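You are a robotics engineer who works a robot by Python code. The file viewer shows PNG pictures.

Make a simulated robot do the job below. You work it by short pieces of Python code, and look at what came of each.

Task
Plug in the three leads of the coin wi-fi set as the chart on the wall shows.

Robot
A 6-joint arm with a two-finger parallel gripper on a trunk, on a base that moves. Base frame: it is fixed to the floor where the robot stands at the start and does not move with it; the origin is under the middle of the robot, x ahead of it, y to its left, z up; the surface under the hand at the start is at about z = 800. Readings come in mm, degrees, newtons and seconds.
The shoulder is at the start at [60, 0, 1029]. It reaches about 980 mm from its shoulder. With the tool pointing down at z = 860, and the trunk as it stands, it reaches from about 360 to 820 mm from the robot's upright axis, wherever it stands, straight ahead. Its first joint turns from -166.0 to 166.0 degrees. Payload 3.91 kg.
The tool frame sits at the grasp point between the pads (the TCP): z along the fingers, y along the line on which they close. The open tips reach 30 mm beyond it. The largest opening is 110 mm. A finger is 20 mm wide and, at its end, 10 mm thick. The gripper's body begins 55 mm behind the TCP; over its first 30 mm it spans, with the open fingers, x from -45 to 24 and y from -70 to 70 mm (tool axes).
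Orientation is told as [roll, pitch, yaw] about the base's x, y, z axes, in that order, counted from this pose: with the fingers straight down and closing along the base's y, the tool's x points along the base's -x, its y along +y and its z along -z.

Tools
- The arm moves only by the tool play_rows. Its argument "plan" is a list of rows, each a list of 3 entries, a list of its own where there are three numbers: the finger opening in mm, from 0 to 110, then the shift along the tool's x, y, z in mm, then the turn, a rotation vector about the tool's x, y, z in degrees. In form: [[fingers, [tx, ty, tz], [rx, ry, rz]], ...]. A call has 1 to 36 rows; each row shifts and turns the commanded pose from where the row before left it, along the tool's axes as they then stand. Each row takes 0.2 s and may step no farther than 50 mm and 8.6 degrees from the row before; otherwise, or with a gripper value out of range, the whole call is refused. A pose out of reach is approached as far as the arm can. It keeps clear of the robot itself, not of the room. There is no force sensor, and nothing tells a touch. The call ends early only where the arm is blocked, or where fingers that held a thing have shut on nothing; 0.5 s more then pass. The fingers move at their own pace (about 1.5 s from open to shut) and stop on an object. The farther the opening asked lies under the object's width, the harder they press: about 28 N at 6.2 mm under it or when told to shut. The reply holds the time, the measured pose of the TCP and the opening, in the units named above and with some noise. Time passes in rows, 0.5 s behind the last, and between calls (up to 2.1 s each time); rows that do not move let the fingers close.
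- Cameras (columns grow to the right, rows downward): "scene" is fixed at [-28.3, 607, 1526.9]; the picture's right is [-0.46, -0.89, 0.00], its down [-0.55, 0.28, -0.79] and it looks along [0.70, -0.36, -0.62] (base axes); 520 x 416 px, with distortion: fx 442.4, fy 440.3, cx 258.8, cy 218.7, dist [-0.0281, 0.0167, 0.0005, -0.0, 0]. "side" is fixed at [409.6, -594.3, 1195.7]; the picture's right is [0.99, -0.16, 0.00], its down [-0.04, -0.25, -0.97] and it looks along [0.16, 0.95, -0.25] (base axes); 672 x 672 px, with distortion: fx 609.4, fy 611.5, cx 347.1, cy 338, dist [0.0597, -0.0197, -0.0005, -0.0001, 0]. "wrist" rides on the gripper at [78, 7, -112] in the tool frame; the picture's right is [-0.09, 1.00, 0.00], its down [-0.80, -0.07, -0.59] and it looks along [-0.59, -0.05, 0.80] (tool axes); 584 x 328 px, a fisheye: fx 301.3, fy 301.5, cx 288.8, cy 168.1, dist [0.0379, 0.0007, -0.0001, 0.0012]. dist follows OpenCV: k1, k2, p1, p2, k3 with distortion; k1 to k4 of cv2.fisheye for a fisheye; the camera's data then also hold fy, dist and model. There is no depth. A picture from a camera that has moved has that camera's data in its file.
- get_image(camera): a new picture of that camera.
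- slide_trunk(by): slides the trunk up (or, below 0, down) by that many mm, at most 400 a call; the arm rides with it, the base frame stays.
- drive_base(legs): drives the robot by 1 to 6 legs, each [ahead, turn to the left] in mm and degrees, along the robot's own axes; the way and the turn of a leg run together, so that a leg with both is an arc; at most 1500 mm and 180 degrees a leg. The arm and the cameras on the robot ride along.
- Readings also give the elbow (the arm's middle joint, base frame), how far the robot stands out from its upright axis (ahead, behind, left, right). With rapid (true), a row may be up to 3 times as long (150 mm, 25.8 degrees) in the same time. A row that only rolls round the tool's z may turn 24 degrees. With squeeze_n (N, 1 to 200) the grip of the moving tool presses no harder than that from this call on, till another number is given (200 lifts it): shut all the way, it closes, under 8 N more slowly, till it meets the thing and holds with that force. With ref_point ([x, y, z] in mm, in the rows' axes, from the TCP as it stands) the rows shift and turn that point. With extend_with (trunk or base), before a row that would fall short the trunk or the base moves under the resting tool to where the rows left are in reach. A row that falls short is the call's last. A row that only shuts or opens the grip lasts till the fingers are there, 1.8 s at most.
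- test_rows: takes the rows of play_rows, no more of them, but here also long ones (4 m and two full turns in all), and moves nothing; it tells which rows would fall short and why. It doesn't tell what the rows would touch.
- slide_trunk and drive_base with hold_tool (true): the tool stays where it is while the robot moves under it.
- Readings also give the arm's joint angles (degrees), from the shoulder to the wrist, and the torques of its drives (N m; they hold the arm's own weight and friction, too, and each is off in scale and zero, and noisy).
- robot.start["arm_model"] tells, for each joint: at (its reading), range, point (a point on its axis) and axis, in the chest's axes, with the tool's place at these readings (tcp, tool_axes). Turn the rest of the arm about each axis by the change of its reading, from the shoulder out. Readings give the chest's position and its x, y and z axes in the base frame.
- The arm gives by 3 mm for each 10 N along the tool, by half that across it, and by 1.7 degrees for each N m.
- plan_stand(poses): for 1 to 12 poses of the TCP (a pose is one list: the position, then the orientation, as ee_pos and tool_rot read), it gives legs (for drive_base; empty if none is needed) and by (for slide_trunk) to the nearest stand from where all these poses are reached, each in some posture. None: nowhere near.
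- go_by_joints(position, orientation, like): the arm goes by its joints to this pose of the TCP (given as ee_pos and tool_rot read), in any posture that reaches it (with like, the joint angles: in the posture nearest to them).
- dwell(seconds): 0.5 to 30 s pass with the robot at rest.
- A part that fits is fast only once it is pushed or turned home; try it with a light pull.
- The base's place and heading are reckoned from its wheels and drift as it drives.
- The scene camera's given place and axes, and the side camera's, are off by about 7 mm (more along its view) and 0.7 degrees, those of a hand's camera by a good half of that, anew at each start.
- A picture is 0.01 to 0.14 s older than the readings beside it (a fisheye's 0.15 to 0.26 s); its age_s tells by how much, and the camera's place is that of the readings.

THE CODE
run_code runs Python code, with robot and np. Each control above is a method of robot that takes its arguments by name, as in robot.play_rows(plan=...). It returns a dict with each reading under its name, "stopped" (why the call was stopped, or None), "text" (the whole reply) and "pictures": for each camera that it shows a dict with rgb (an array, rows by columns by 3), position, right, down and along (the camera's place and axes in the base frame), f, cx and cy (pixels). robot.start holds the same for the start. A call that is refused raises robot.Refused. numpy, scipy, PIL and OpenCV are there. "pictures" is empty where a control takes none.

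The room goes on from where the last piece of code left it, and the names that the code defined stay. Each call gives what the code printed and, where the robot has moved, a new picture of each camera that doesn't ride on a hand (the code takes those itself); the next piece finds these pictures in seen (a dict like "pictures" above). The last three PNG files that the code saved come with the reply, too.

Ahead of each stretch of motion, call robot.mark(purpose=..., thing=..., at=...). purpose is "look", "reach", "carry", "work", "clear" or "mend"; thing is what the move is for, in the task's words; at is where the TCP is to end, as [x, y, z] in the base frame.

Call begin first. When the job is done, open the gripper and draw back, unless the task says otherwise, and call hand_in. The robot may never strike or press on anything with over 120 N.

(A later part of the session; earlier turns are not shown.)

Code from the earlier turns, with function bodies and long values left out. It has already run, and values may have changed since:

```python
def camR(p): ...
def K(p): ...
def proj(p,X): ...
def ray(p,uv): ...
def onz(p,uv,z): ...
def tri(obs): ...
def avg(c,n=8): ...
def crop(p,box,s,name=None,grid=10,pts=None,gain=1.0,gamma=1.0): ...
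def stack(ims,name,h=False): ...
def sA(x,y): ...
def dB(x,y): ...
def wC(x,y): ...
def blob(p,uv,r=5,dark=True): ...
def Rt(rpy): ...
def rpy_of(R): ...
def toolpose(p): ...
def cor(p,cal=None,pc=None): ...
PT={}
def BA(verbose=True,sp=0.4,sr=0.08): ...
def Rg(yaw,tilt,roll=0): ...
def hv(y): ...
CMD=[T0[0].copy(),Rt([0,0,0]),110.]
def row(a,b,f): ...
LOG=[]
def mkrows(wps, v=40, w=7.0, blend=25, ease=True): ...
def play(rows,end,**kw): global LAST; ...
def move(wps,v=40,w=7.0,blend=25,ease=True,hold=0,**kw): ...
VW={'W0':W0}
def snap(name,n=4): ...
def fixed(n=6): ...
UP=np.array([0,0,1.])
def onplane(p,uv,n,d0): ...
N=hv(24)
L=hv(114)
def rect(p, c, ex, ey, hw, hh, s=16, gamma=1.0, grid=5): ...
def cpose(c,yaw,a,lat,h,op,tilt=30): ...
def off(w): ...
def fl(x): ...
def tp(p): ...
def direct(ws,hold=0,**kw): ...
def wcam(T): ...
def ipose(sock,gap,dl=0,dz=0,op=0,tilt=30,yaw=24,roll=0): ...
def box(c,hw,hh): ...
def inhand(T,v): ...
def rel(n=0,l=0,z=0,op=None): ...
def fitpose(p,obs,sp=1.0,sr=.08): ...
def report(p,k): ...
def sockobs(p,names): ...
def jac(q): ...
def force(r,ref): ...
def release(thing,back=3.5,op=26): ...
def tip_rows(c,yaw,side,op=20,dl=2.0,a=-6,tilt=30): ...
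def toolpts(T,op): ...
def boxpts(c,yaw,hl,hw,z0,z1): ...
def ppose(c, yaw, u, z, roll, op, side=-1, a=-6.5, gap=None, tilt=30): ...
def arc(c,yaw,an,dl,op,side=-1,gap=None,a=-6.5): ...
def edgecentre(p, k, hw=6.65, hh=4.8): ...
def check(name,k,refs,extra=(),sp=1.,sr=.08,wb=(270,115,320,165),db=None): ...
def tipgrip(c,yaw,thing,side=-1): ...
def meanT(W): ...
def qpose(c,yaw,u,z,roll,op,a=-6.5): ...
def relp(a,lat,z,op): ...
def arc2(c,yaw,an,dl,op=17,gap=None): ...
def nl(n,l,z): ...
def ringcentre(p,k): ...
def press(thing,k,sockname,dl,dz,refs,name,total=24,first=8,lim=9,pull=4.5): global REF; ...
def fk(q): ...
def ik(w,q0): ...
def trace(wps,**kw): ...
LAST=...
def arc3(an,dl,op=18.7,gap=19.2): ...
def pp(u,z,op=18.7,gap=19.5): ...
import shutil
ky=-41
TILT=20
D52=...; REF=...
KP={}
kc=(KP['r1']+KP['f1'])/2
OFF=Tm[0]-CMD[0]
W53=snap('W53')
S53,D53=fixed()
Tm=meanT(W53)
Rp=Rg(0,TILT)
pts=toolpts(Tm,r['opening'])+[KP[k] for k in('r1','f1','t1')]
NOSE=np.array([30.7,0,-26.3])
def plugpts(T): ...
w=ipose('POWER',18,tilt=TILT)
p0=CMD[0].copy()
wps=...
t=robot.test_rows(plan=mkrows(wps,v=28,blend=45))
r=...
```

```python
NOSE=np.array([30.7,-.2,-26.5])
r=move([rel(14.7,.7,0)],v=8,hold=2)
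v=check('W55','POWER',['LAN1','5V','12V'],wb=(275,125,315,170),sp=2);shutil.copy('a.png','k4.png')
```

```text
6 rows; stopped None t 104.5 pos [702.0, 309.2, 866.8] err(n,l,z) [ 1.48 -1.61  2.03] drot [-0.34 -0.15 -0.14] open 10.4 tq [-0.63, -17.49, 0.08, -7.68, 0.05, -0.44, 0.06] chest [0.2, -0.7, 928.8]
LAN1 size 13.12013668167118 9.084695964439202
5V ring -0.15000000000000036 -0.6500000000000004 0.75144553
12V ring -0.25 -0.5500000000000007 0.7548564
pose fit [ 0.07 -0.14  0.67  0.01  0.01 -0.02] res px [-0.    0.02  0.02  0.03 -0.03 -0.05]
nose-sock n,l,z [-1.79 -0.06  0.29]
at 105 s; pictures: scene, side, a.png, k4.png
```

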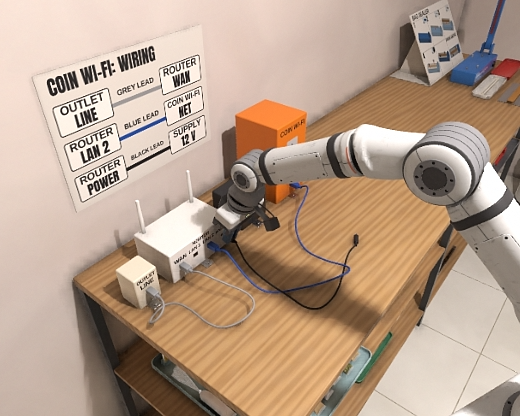

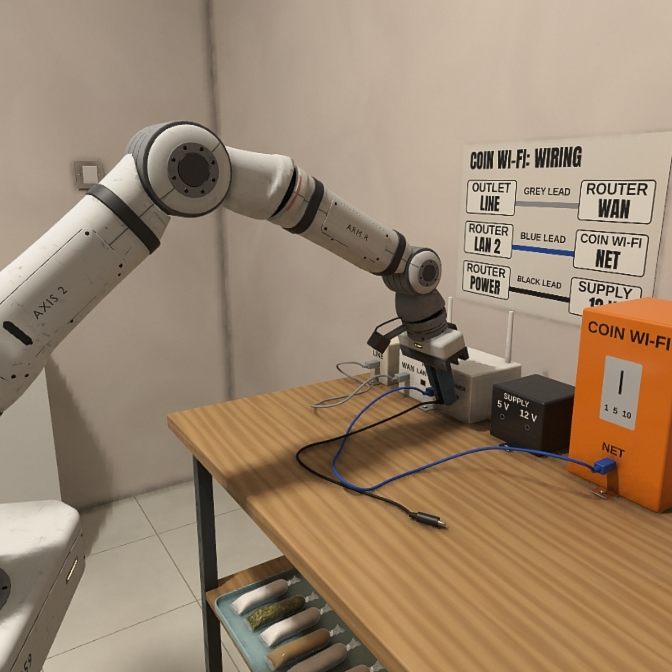

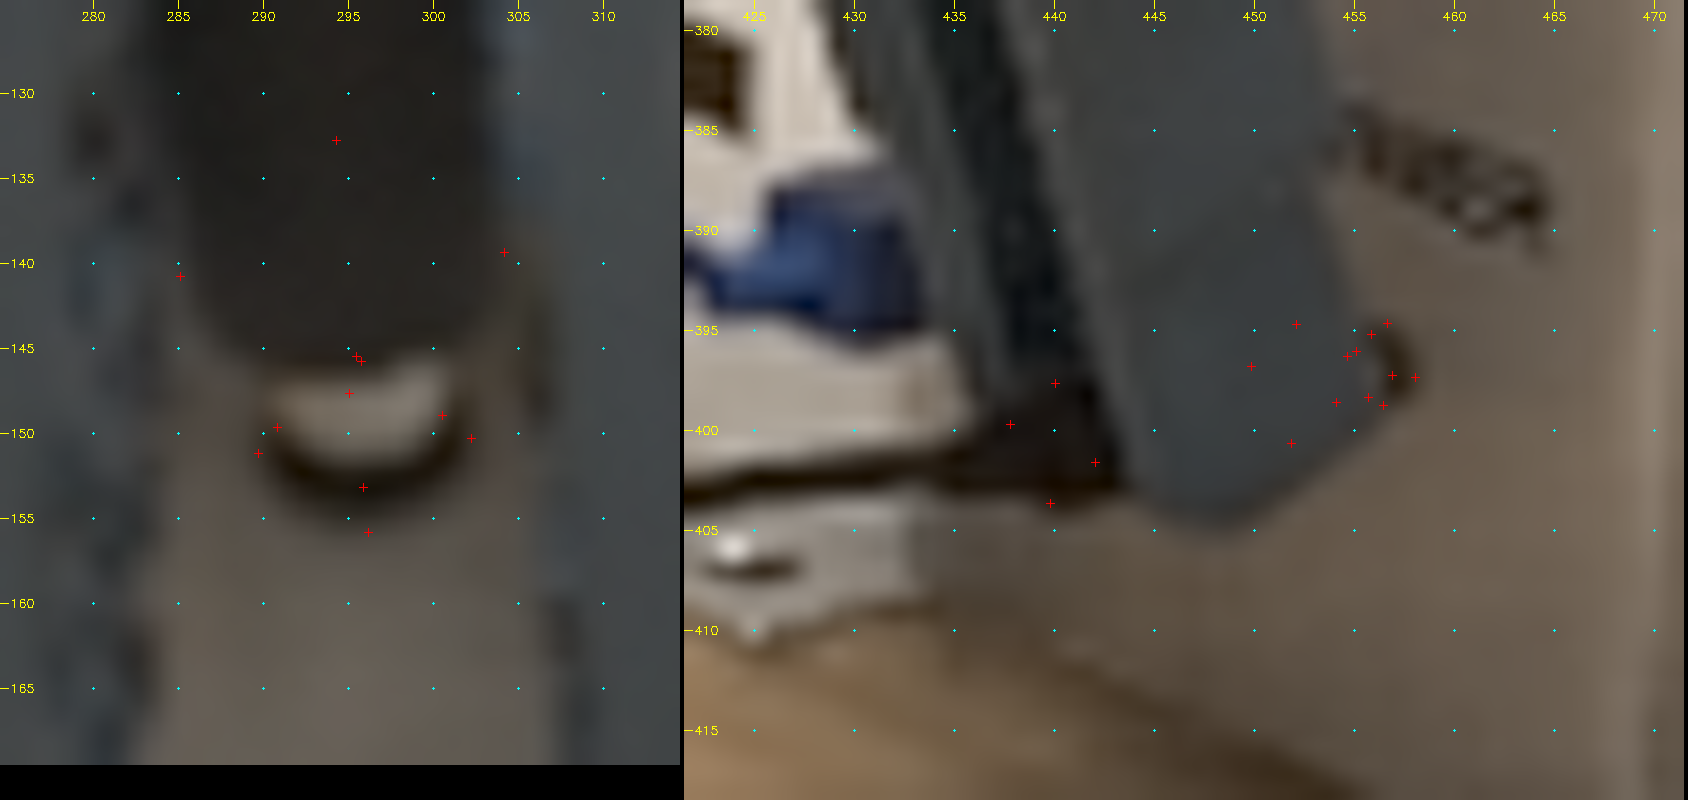

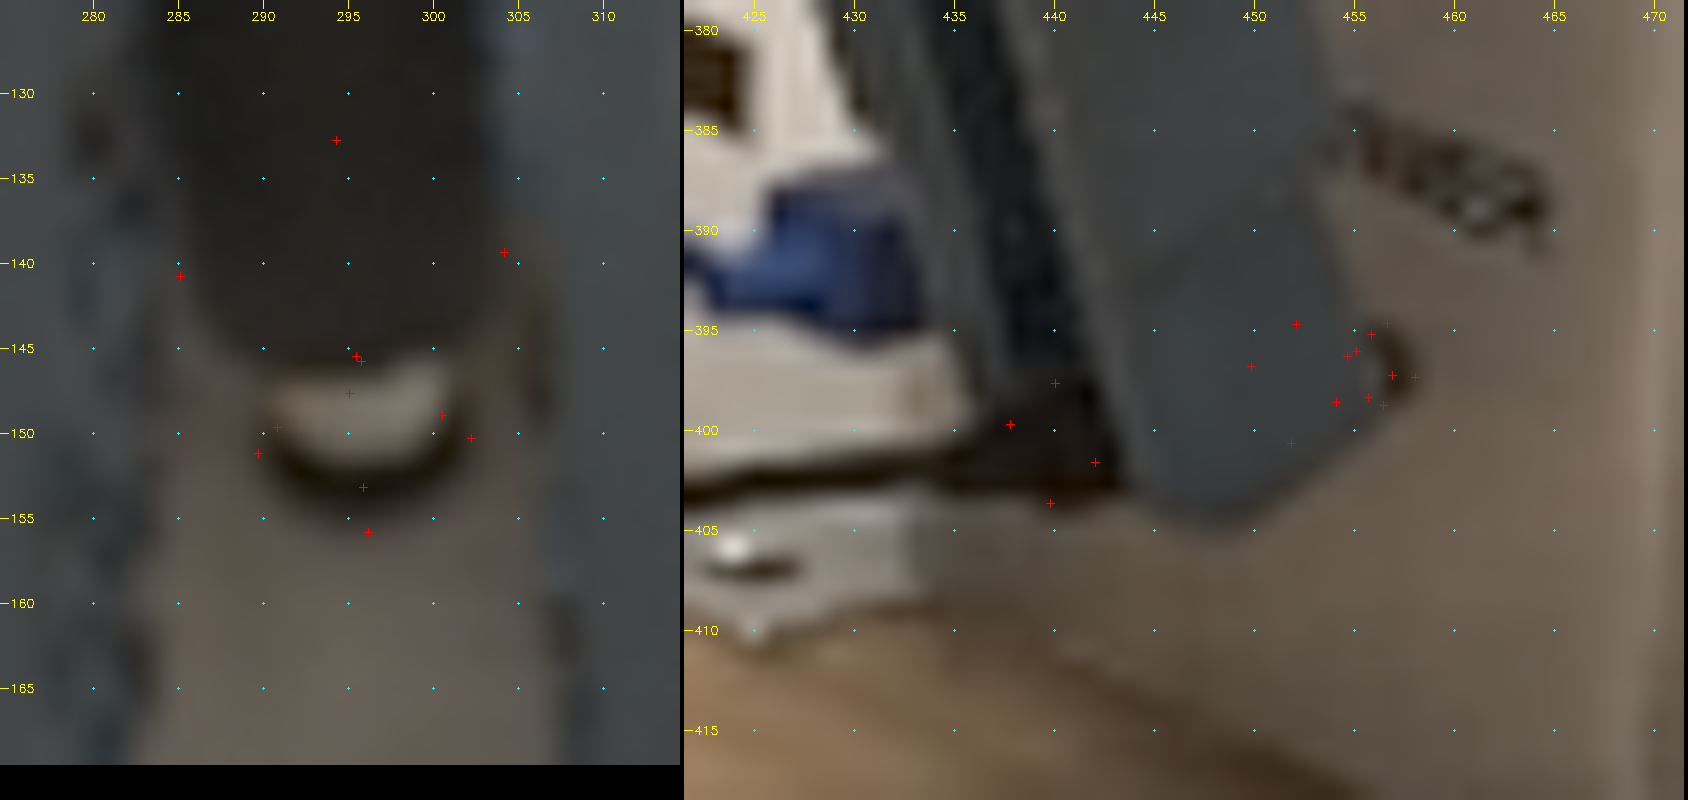

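```python
v=press('first plug of the black lead','POWER','router POWER',0,-.2,['LAN1','5V','12V'],'W56',total=19.5,first=7,pull=3.6)
stack([stack([crop(p,(270,85,320,185),7,gamma=.55,grid=5) for p in(W55,W56a,W56)],None,True),stack([crop(p,(430,380,470,410),9,gamma=.7,grid=5) for p in(D55,D56a,D56)],None,True)],'k5.png');
stack([crop(S56,(265,175,375,325),7,grid=10),crop(D56,(290,410,460,540),7,grid=10)],'k6.png',True);
```

```text
3 rows; stopped None t 105.4 pos [704.6, 311.1, 864.7] err(n,l,z) [-2.37 -0.94  0.13] drot [-0.34  0.07 -0.  ] open 10.4 tq [0.35, -16.72, 0.0, -9.56, 0.04, -1.01, -0.01] chest [-0.2, -0.9, 928.9]
  force n,l,z [ 2.97 -0.52  0.23]
5 rows; stopped None t 106.8 pos [711.4, 314.4, 866.9] err(n,l,z) [-7.31 -0.69  2.63] drot [-0.53  0.97 -0.03] open 10.4 tq [1.62, -17.43, 0.12, -12.72, -0.31, -3.72, 0.0] chest [-2.2, -0.4, 927.7]
  force n,l,z [15.2  -1.98 -1.38]
LAN1 size 13.216721858935093 9.124996486118436
5V ring 1.25 0.05000000000000071 0.75722516
12V ring 0.9499999999999993 -0.15000000000000036 0.78283834
pose fit [-0.02  1.07 -0.89 -0.28 -0.13 -0.06] res px [-0.04 -0.03  0.21  0.01 -0.21  0.03]
nose-sock n,l,z [ 9.81 -0.21 -0.14]
4 rows; stopped None t 107.6 pos [710.2, 315.2, 865.8] err(n,l,z) [2.83 0.53 1.23] drot [ 0.07 -0.62 -0.17] open 10.4 tq [-3.09, -15.67, -0.08, -4.39, 0.46, 1.24, 0.04] chest [0.0, -0.4, 927.3]
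  force n,l,z [-7.03  2.61 -1.72]
LAN1 size 13.292669787623533 9.13101630165851
5V ring 1.4499999999999993 -0.15000000000000036 0.76611346
12V ring 1.5500000000000007 -0.15000000000000036 0.7931365
pose fit [ 0.72  1.06 -0.65 -0.04 -0.02 -0.09] res px [-0.02  0.01  0.1  -0.03 -0.09  0.02]
nose-sock n,l,z [9.87 0.03 0.13]
at 108 s; pictures: scene, side, a.png, k5.png, k6.png
```

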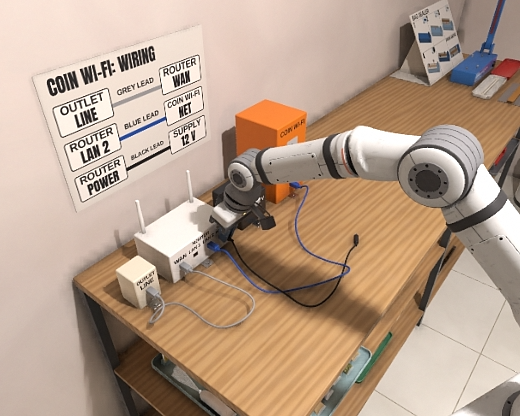

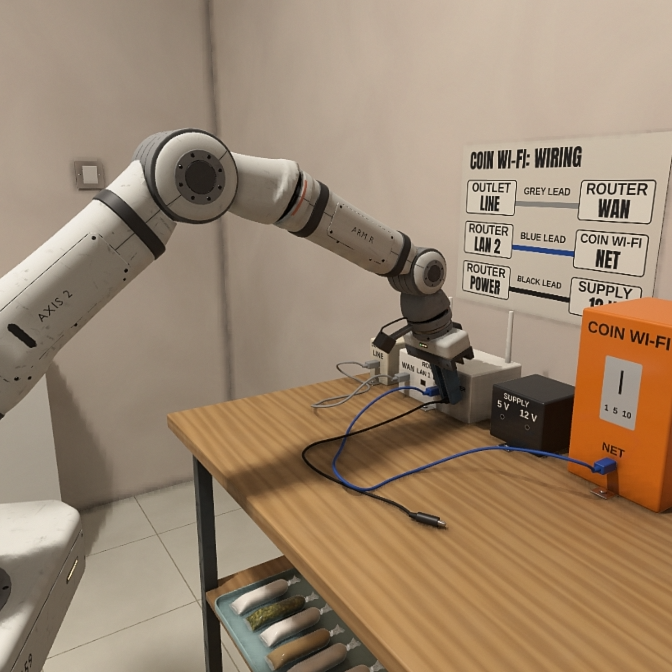

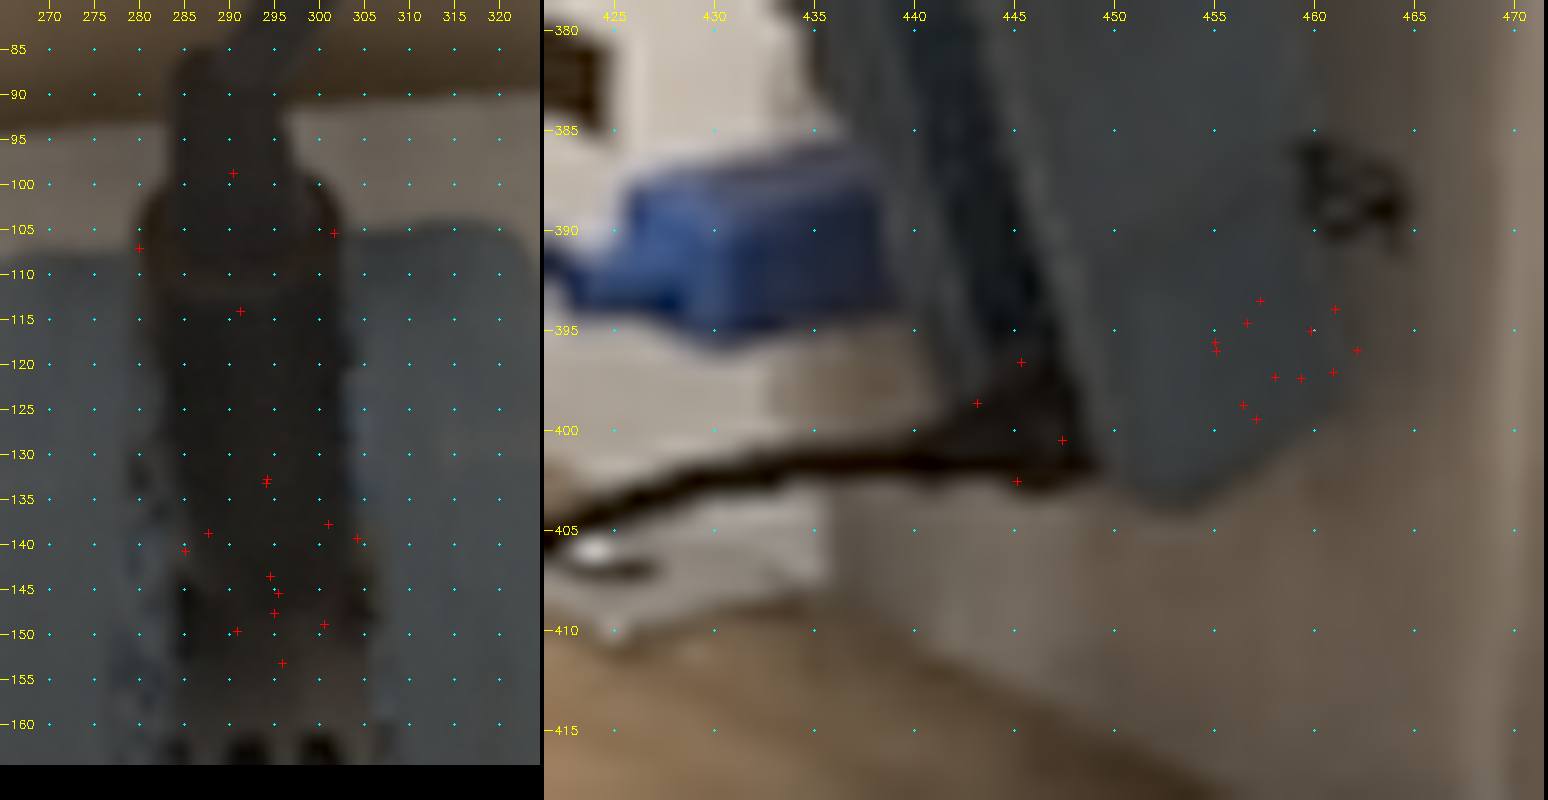

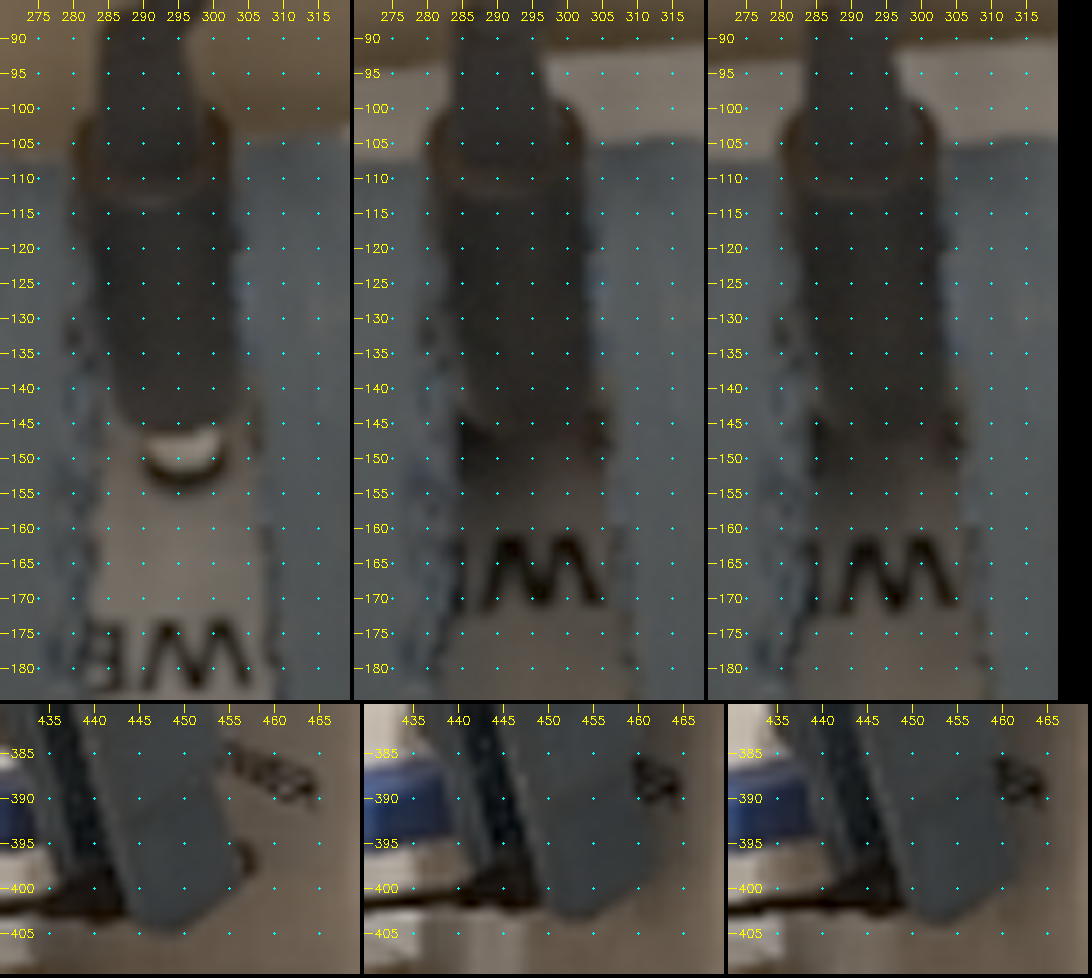

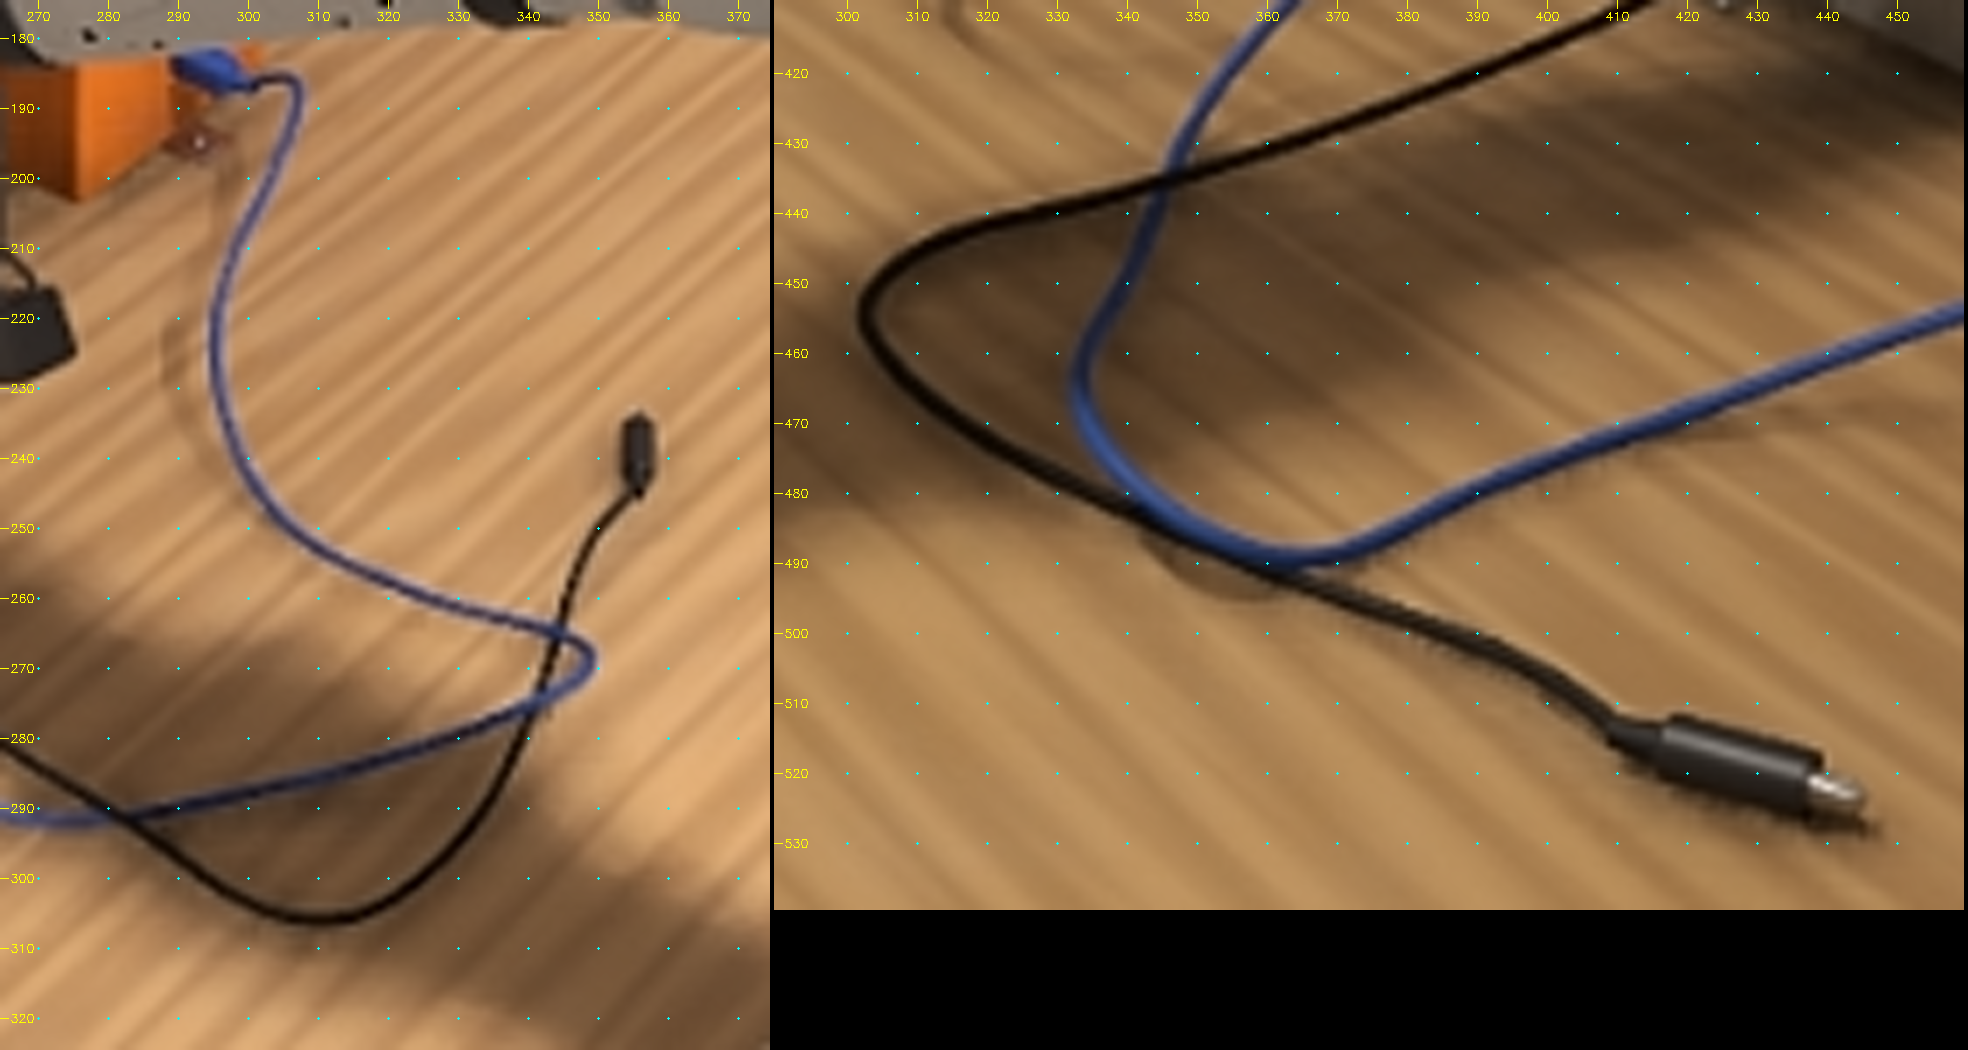

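```python
import inspect
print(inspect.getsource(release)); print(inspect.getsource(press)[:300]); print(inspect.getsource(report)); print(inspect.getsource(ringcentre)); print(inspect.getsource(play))
S,D=fixed()
pts=[KP['r2'],KP['f2'],KP['t2']]
us=proj(cor(S),pts);ud=proj(cor(D),pts);print(us,ud)
u=np.round(us[1]).astype(int);d=np.round(ud[1]).astype(int)
crop(S,(90,90,400,330),4,'z1.png',grid=20,pts=us,gamma=.8)
crop(D,(d[0]-140,d[1]-110,d[0]+130,d[1]+40),5,'z2.png',grid=20,pts=ud,gamma=.8)
```

```text
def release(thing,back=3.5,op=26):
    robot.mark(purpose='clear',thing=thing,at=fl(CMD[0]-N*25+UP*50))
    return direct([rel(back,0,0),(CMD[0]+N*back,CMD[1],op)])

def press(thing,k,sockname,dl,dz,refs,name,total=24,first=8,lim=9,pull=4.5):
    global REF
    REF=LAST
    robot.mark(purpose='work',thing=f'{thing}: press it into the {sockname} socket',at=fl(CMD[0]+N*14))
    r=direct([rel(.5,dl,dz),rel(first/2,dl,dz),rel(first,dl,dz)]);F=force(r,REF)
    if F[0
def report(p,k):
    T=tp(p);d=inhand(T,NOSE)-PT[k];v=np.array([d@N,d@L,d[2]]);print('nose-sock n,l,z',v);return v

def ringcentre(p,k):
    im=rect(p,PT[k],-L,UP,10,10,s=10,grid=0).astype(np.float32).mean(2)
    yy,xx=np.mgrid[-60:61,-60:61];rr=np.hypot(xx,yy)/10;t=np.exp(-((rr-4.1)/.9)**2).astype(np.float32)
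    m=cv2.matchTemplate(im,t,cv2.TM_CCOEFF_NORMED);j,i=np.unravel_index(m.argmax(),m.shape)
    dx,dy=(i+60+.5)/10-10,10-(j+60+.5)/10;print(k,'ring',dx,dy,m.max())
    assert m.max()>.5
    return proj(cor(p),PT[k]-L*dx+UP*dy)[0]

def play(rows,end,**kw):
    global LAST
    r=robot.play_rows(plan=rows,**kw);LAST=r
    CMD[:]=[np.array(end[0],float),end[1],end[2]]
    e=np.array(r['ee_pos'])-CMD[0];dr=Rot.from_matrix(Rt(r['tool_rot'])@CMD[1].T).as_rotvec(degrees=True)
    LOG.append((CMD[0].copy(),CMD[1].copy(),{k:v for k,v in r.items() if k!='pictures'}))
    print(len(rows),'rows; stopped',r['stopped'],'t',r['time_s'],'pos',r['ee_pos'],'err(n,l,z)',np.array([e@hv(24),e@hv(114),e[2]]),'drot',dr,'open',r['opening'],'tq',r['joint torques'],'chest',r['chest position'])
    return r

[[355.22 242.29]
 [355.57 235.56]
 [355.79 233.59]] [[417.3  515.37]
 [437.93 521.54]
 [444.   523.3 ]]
at 108 s; pictures: z1.png, z2.png
```

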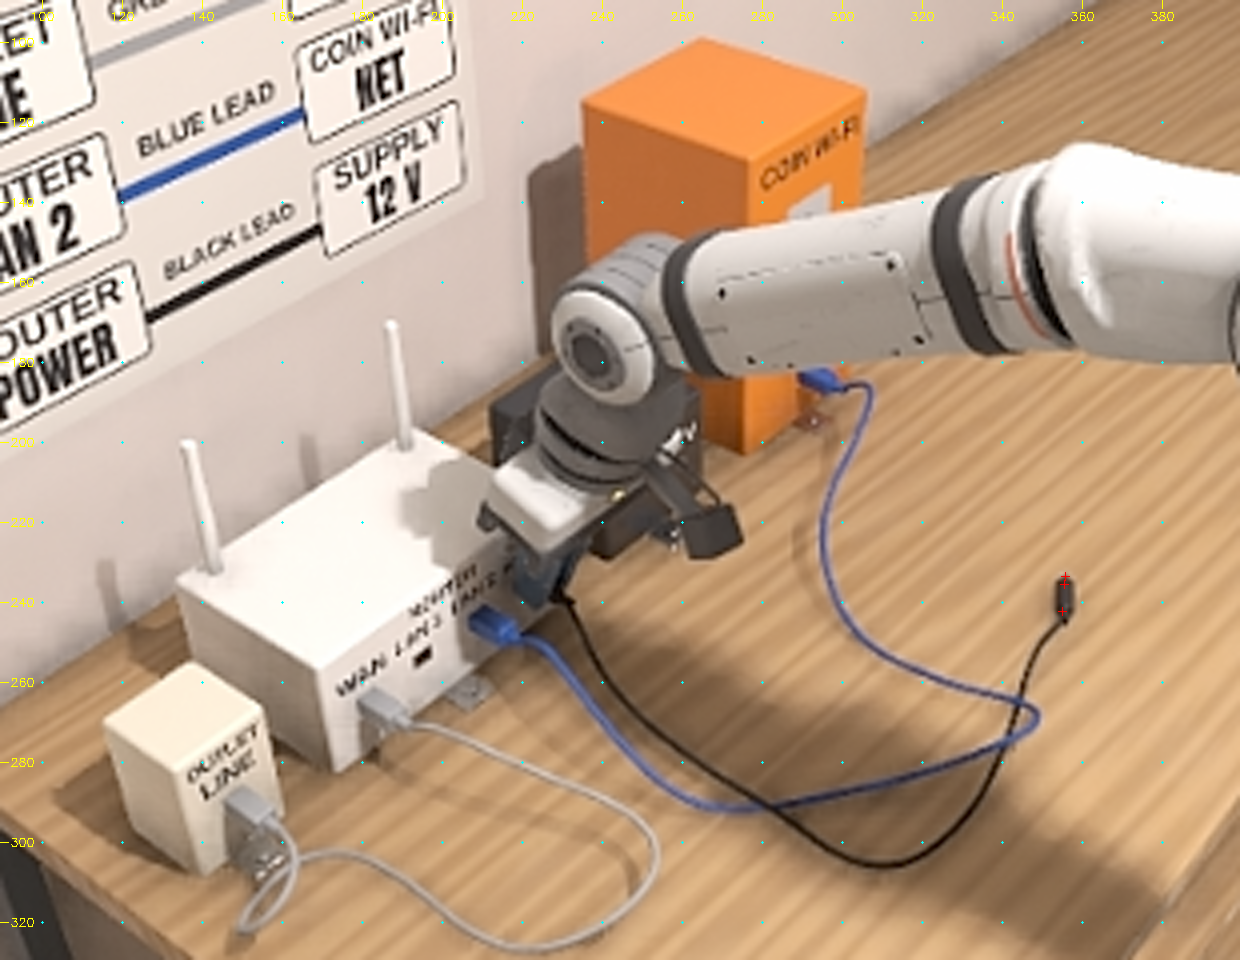

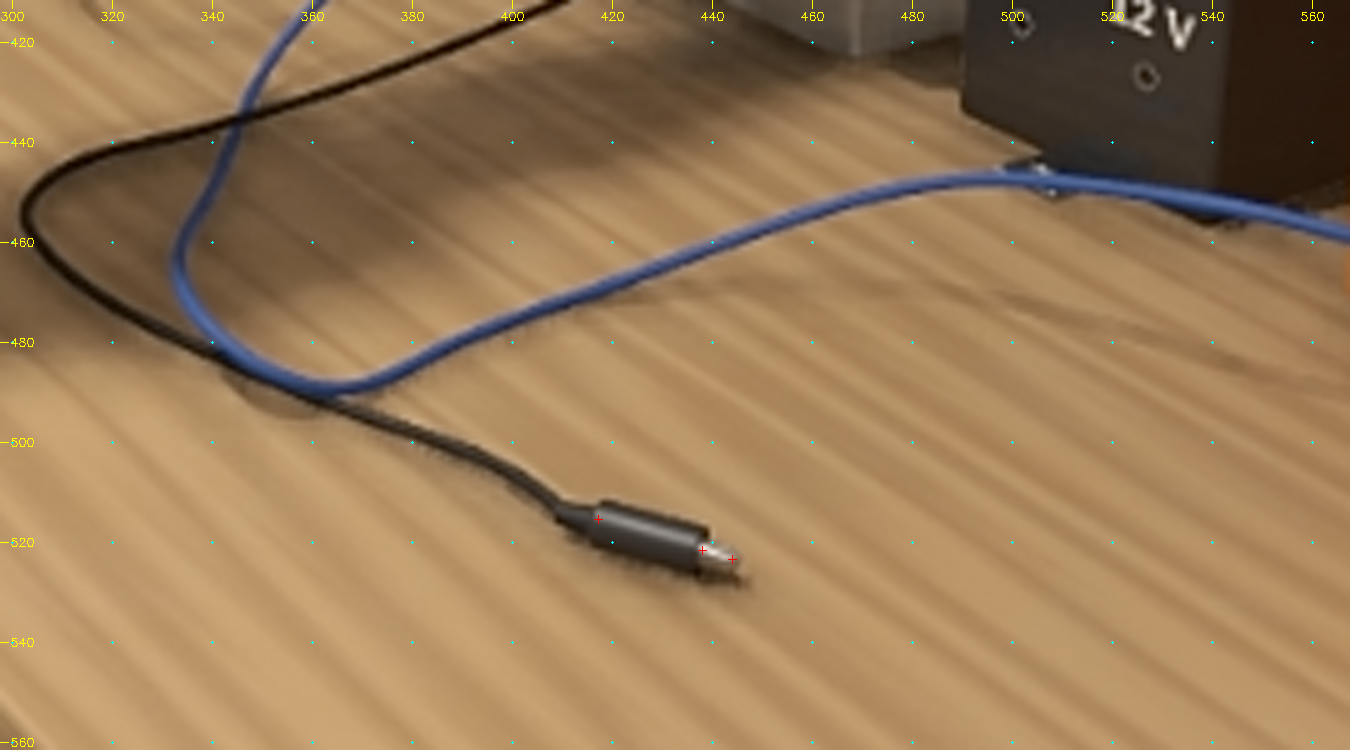

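```python
kc=(KP['r2']+KP['f2'])/2; dd=KP['f2']-KP['r2']; ky=np.degrees(np.arctan2(dd[1],dd[0])); print(kc,ky)
OFF=np.array([.2,.3,1.2])
release('first plug of the black lead',2.5,24)
w=off(cpose(kc,ky,-9,0,20,24,TILT))
wps=[rel(-22,0,64,24),(w[0]+UP*70-hv(ky)*20,Rg(ky+8,TILT),24),w]
print(robot.test_rows(plan=mkrows(wps,v=36,blend=40))['text'][:200])
robot.mark(purpose='reach',thing='second plug of the black lead',at=fl(cpose(kc,ky,-8.3,0,.3,17,TILT)[0]))
r=move(wps,v=36,blend=40,hold=1)
Wk2=snap('Wk2');Tm=meanT(Wk2);OFF=Tm[0]-CMD[0];print('OFF',OFF)
S,D=fixed()
uw=proj(cor(Wk2),pts);print(uw)
u=np.round(uw[1]).astype(int)
stack([crop(Wk2,(u[0]-45,u[1]-45,u[0]+45,u[1]+55),8,grid=10,pts=uw,gamma=.7),crop(D,(380,450,480,550),8,grid=10,pts=ud,gamma=.7)],'z3.png',True)
```

```text
[597.19  23.09 804.96] -38.90646420799778
2 rows; stopped None t 108.5 pos [710.5, 314.1, 865.7] err(n,l,z) [ 0.16 -0.6   1.13] drot [-0.17 -0.08 -0.17] open 24.3 tq [-0.2, -17.15, 0.0, -8.27, 0.18, -0.24, -0.01] chest [-0.2, -0.4, 928.1]
every row is in reach
15 rows; stopped None t 111.9 pos [589.6, 27.4, 852.1] err(n,l,z) [-0.38 -1.57  1.36] drot [ 0.    0.   -0.09] open 24.3 tq [-0.76, -12.46, 0.3, -6.35, -0.31, -0.22, 0.01] chest [-0.2, -0.5, 928.1]
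OFF [ 0.33 -1.26 -0.02]
[[291.72  80.2 ]
 [295.18 114.49]
 [295.63 123.46]]
at 112 s; pictures: scene, side, z3.png
```

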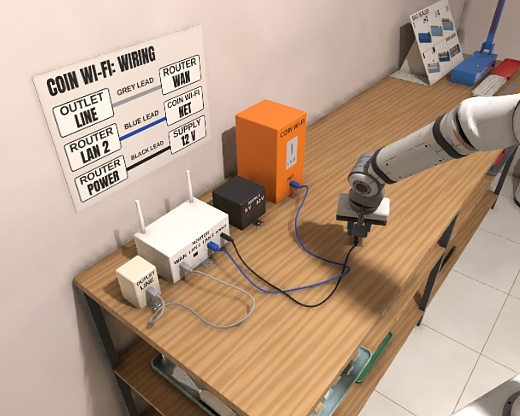

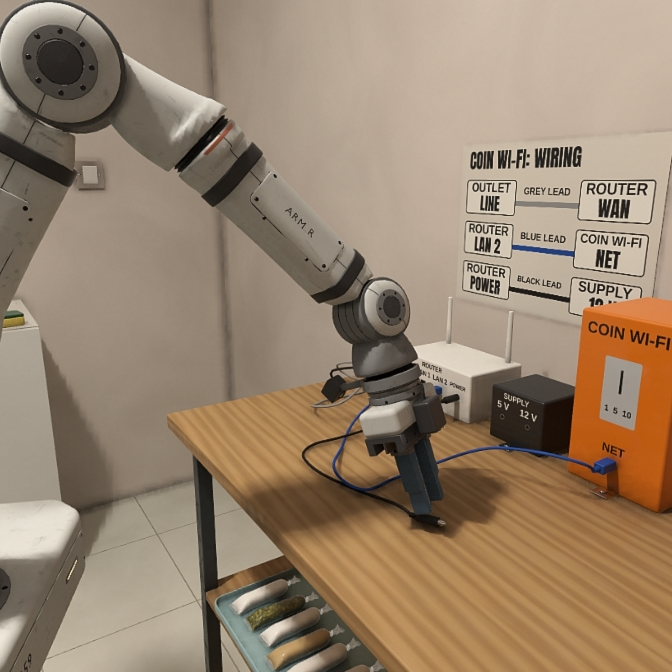

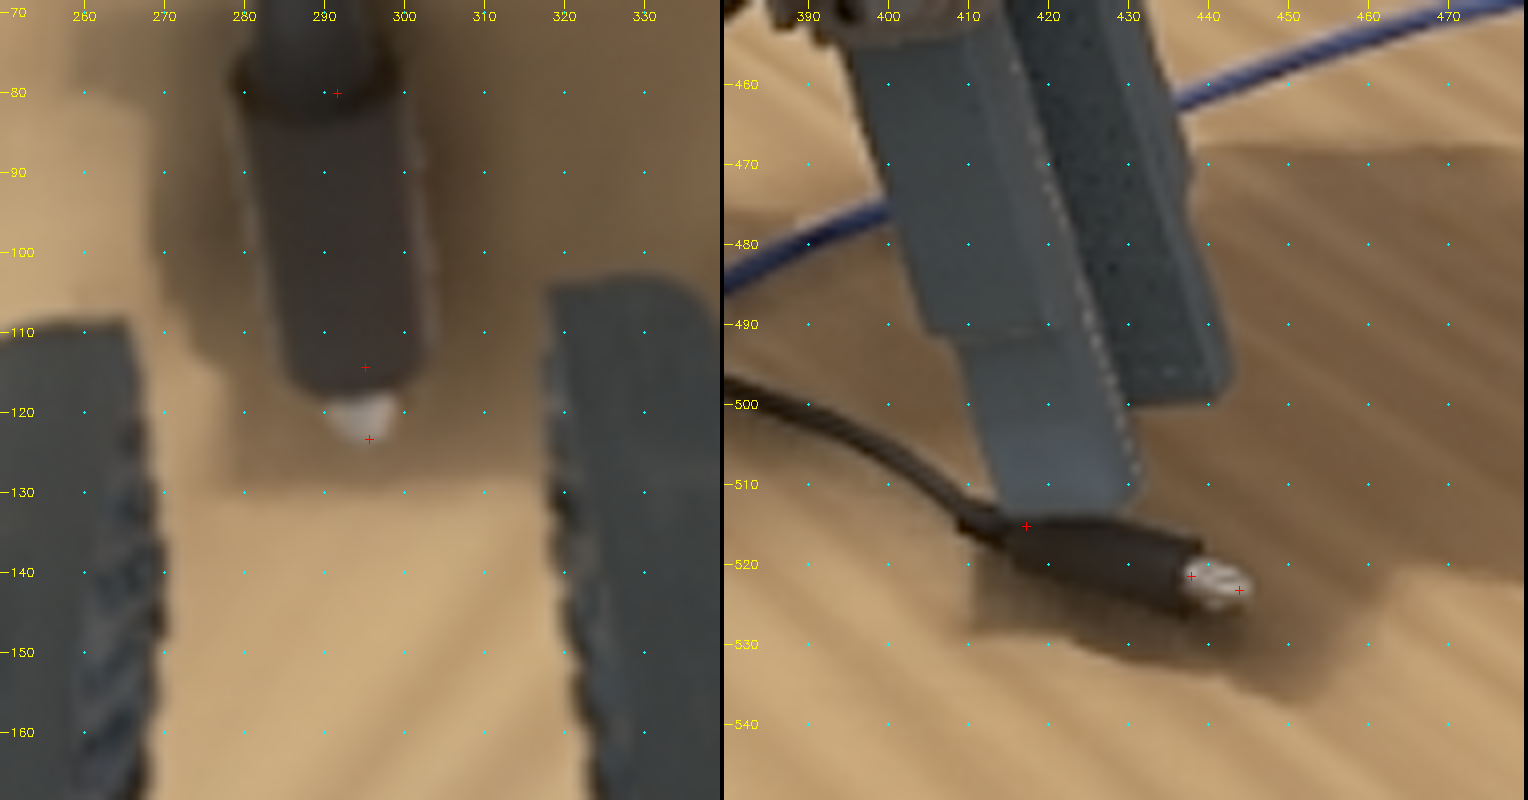

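```python
OFF=np.array([.3,-.8,.3])
r=move([off(cpose(kc,ky+.7,-8.3,-.5,0.3,17,TILT))],v=8)
r=direct([(CMD[0],CMD[1],0)],hold=1)
Wk3=snap('Wk3');S,D=fixed()
pp=plugpts(tp(Wk3))
stack([crop(Wk3,(255,85,335,165),10,grid=5,pts=proj(cor(Wk3),pp),gamma=.7),crop(D,(385,470,465,550),10,grid=10,pts=proj(cor(D),pp),gamma=.7)],'z4.png',True)
```

```text
4 rows; stopped None t 113.0 pos [589.6, 28.8, 833.1] err(n,l,z) [ 0.06 -0.43  1.16] drot [-0.02  0.27 -0.26] open 18.4 tq [-0.73, -12.62, 0.15, -6.25, -0.27, -0.16, 0.06] chest [-0.1, -0.5, 928.1]
2 rows; stopped None t 114.0 pos [590.6, 30.0, 833.9] err(n,l,z) [1.46 0.26 1.96] drot [ 0.04  0.35 -0.16] open 10.6 tq [-0.65, -12.04, -0.11, -6.04, -0.14, -0.11, 0.02] chest [-0.2, -0.5, 928.2]
at 114 s; pictures: scene, side, z4.png
```

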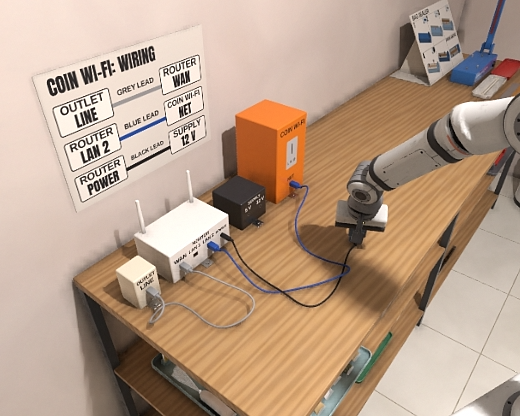

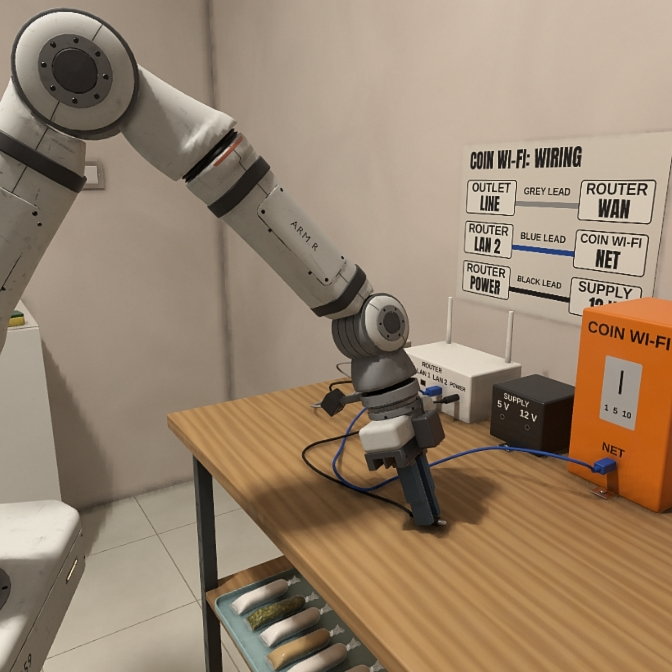

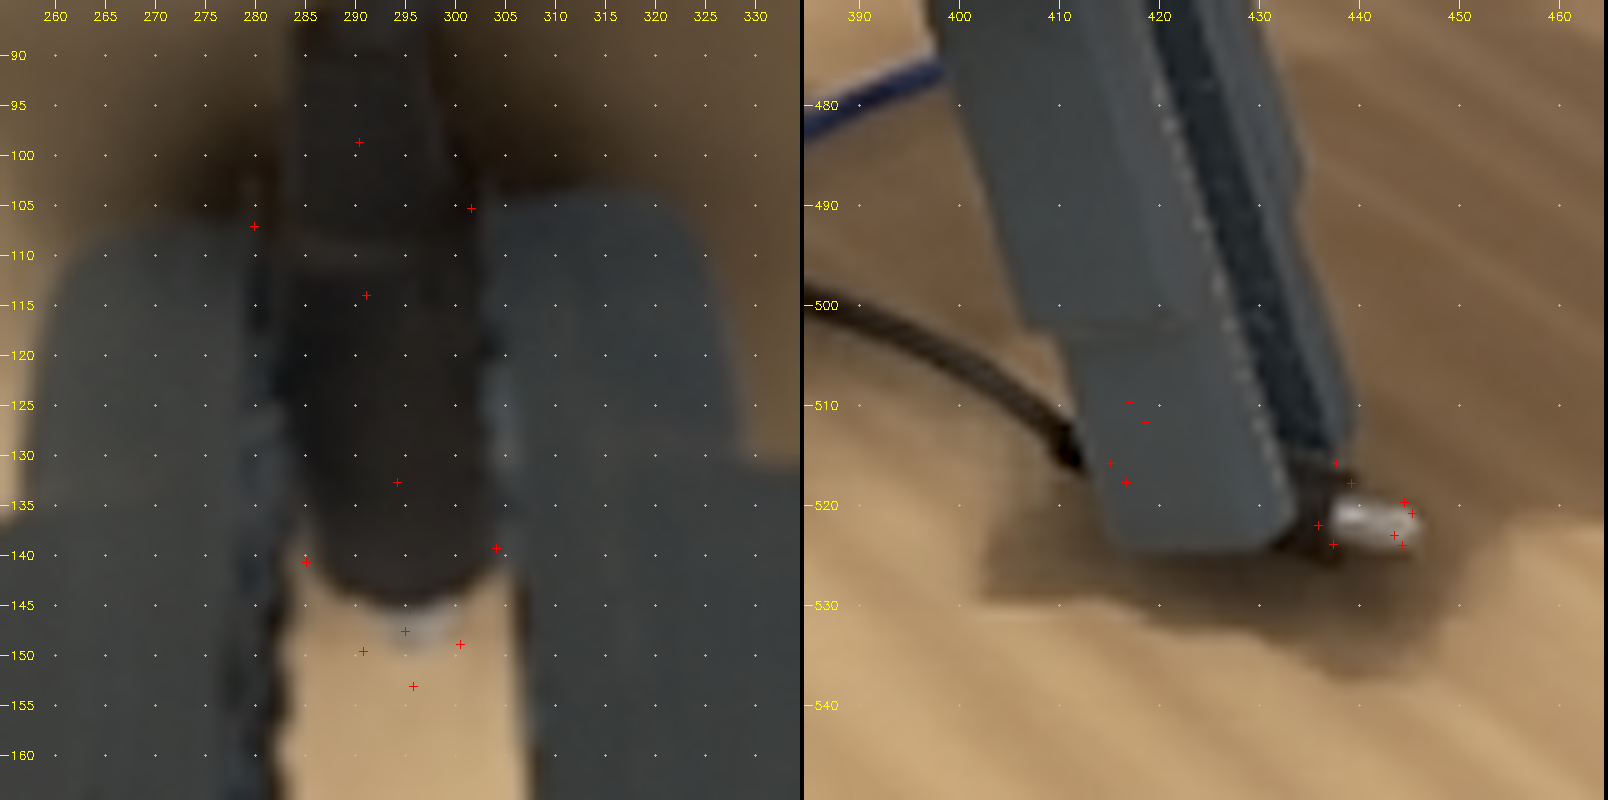

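```python
ks=list(VW)[-10:];print([(k,np.round(VW[k]['cmd'][0]),VW[k]['cmd'][2]) for k in ks])
stack([crop(VW[k],(275,90,315,160),8,grid=5,gamma=.55) for k in ks if VW[k]['cmd'][2]==0][-7:][:3]+[crop(Wk3,(275,90,315,160),8,grid=5,gamma=.55)],'z5.png',True)
p0=CMD[0].copy();print('nl',p0@N-799.5,p0@L)
print(toolpose(Wk3)[0],tp(Wk3)[0],LAST['ee_pos'])
for k in ks: 
    if VW[k]['cmd'][0][2]<840: print(k,toolpose(VW[k])[0],VW[k]['cmd'][0])
# cable points on table
def onz(p,uv,z):
    d=ray(p,uv);return p['position']+d*(z-p['position'][2])/d[2]
for uv in [(349,269),(343,266),(340,277),(312,306),(282,291),(300,247),(320,259)]:
    X=onz(cor(S),np.array(uv,float),803);print(uv,X,X@N-799.5,X@L)
```

```text
[('W50', array([705., 359., 864.]), 0), ('W51', array([691., 353., 865.]), 0), ('W52', array([616.,  61., 852.]), 24), ('W53', array([615.,  59., 830.]), 0), ('W54', array([687., 303., 865.]), 0), ('W55', array([700., 310., 865.]), 0), ('W56a', array([718., 318., 864.]), 0), ('W56', array([708., 314., 865.]), 0), ('Wk2', array([589.,  29., 851.]), 24), ('Wk3', array([589.,  29., 832.]), 0)]
nl -249.21499613134858 -213.07565397291842
[589.88  29.84 833.12] [589.88  29.84 833.12] [590.6, 30.0, 833.9]
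W53 [614.93  58.89 829.81] [615.16  58.92 830.43]
Wk3 [589.88  29.84 833.12] [589.38  29.17 831.94]
(349, 269) [520.09  98.97 803.  ] -284.1182127219935 -121.1249764753183
(343, 266) [534.56 105.34 803.  ] -268.30841813655513 -121.19392992553206
(340, 277) [508.75 132.14 803.  ] -280.98436517921846 -86.21529724980336
(312, 306) [466.54 233.62 803.  ] -278.27171444648593 23.66007176798435
(282, 291) [532.68 268.4  803.  ] -203.70230922881353 28.538847583915413
(300, 247) [637.2  158.74 803.  ] -152.8245601929233 -114.15800355618892
(320, 259) [579.06 139.29 803.  ] -213.8488846092589 -108.27702768215114
at 114 s; pictures: z5.png
```

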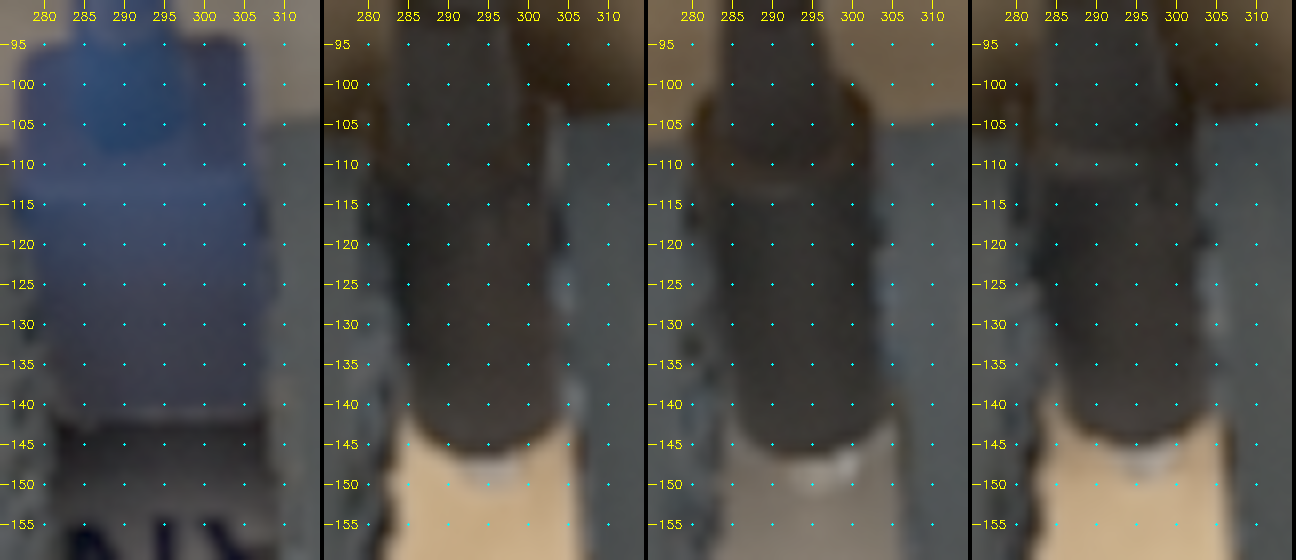

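```python
for c,R_,r_ in LOG[-16:]: print(np.round(c,1),r_['ee_pos'],r_['opening'],r_['tool_rot'])
Dk3=D
try:
    stack([crop(D53,(425,480,470,520),18,grid=5,gamma=.55),crop(Dk3,(405,495,450,535),18,grid=5,gamma=.55)],'z6.png',True)
except Exception as e: print(e)
```

```text
[688.5 350.9 864.5] [687.9, 352.0, 867.6] 13.9 [-2.5, -26.3, 25.3]
[704.7 358.9 864.2] [691.5, 354.5, 870.2] 13.9 [-2.5, -24.0, 25.0]
[691.1 352.8 864.5] [690.5, 353.8, 867.5] 13.9 [-2.4, -26.1, 25.3]
[694.3 354.2 864.5] [690.9, 354.3, 868.5] 26.2 [-2.9, -25.6, 24.9]
[615.5  60.8 852.4] [616.1, 60.7, 856.1] 23.0 [-0.1, -20.0, -41.1]
[615.2  58.9 830.4] [614.7, 57.8, 832.6] 17.0 [0.1, -20.0, -41.0]
[615.2  58.9 830.4] [614.2, 58.7, 832.3] 10.4 [0.1, -20.0, -41.0]
[686.8 303.5 864.8] [687.3, 304.1, 865.9] 10.4 [-0.3, -20.0, 24.1]
[700.  310.1 864.8] [702.0, 309.2, 866.8] 10.4 [-0.4, -20.0, 24.0]
[706.4 312.9 864.6] [704.6, 311.1, 864.7] 10.4 [-0.3, -19.8, 24.1]
[717.8 318.  864.3] [711.4, 314.4, 866.9] 10.4 [-0.1, -18.9, 24.0]
[707.8 313.6 864.6] [710.2, 315.2, 865.8] 10.4 [-0.2, -20.6, 23.9]
[710.1 314.6 864.6] [710.5, 314.1, 865.7] 24.3 [-0.2, -20.0, 23.9]
[589.3  29.  850.7] [589.6, 27.4, 852.1] 24.3 [0.0, -20.0, -39.0]
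[589.4  29.2 831.9] [589.6, 28.8, 833.1] 18.4 [-0.2, -19.8, -38.4]
[589.4  29.2 831.9] [590.6, 30.0, 833.9] 10.6 [-0.2, -19.7, -38.3]
at 114 s; pictures: z6.png
```

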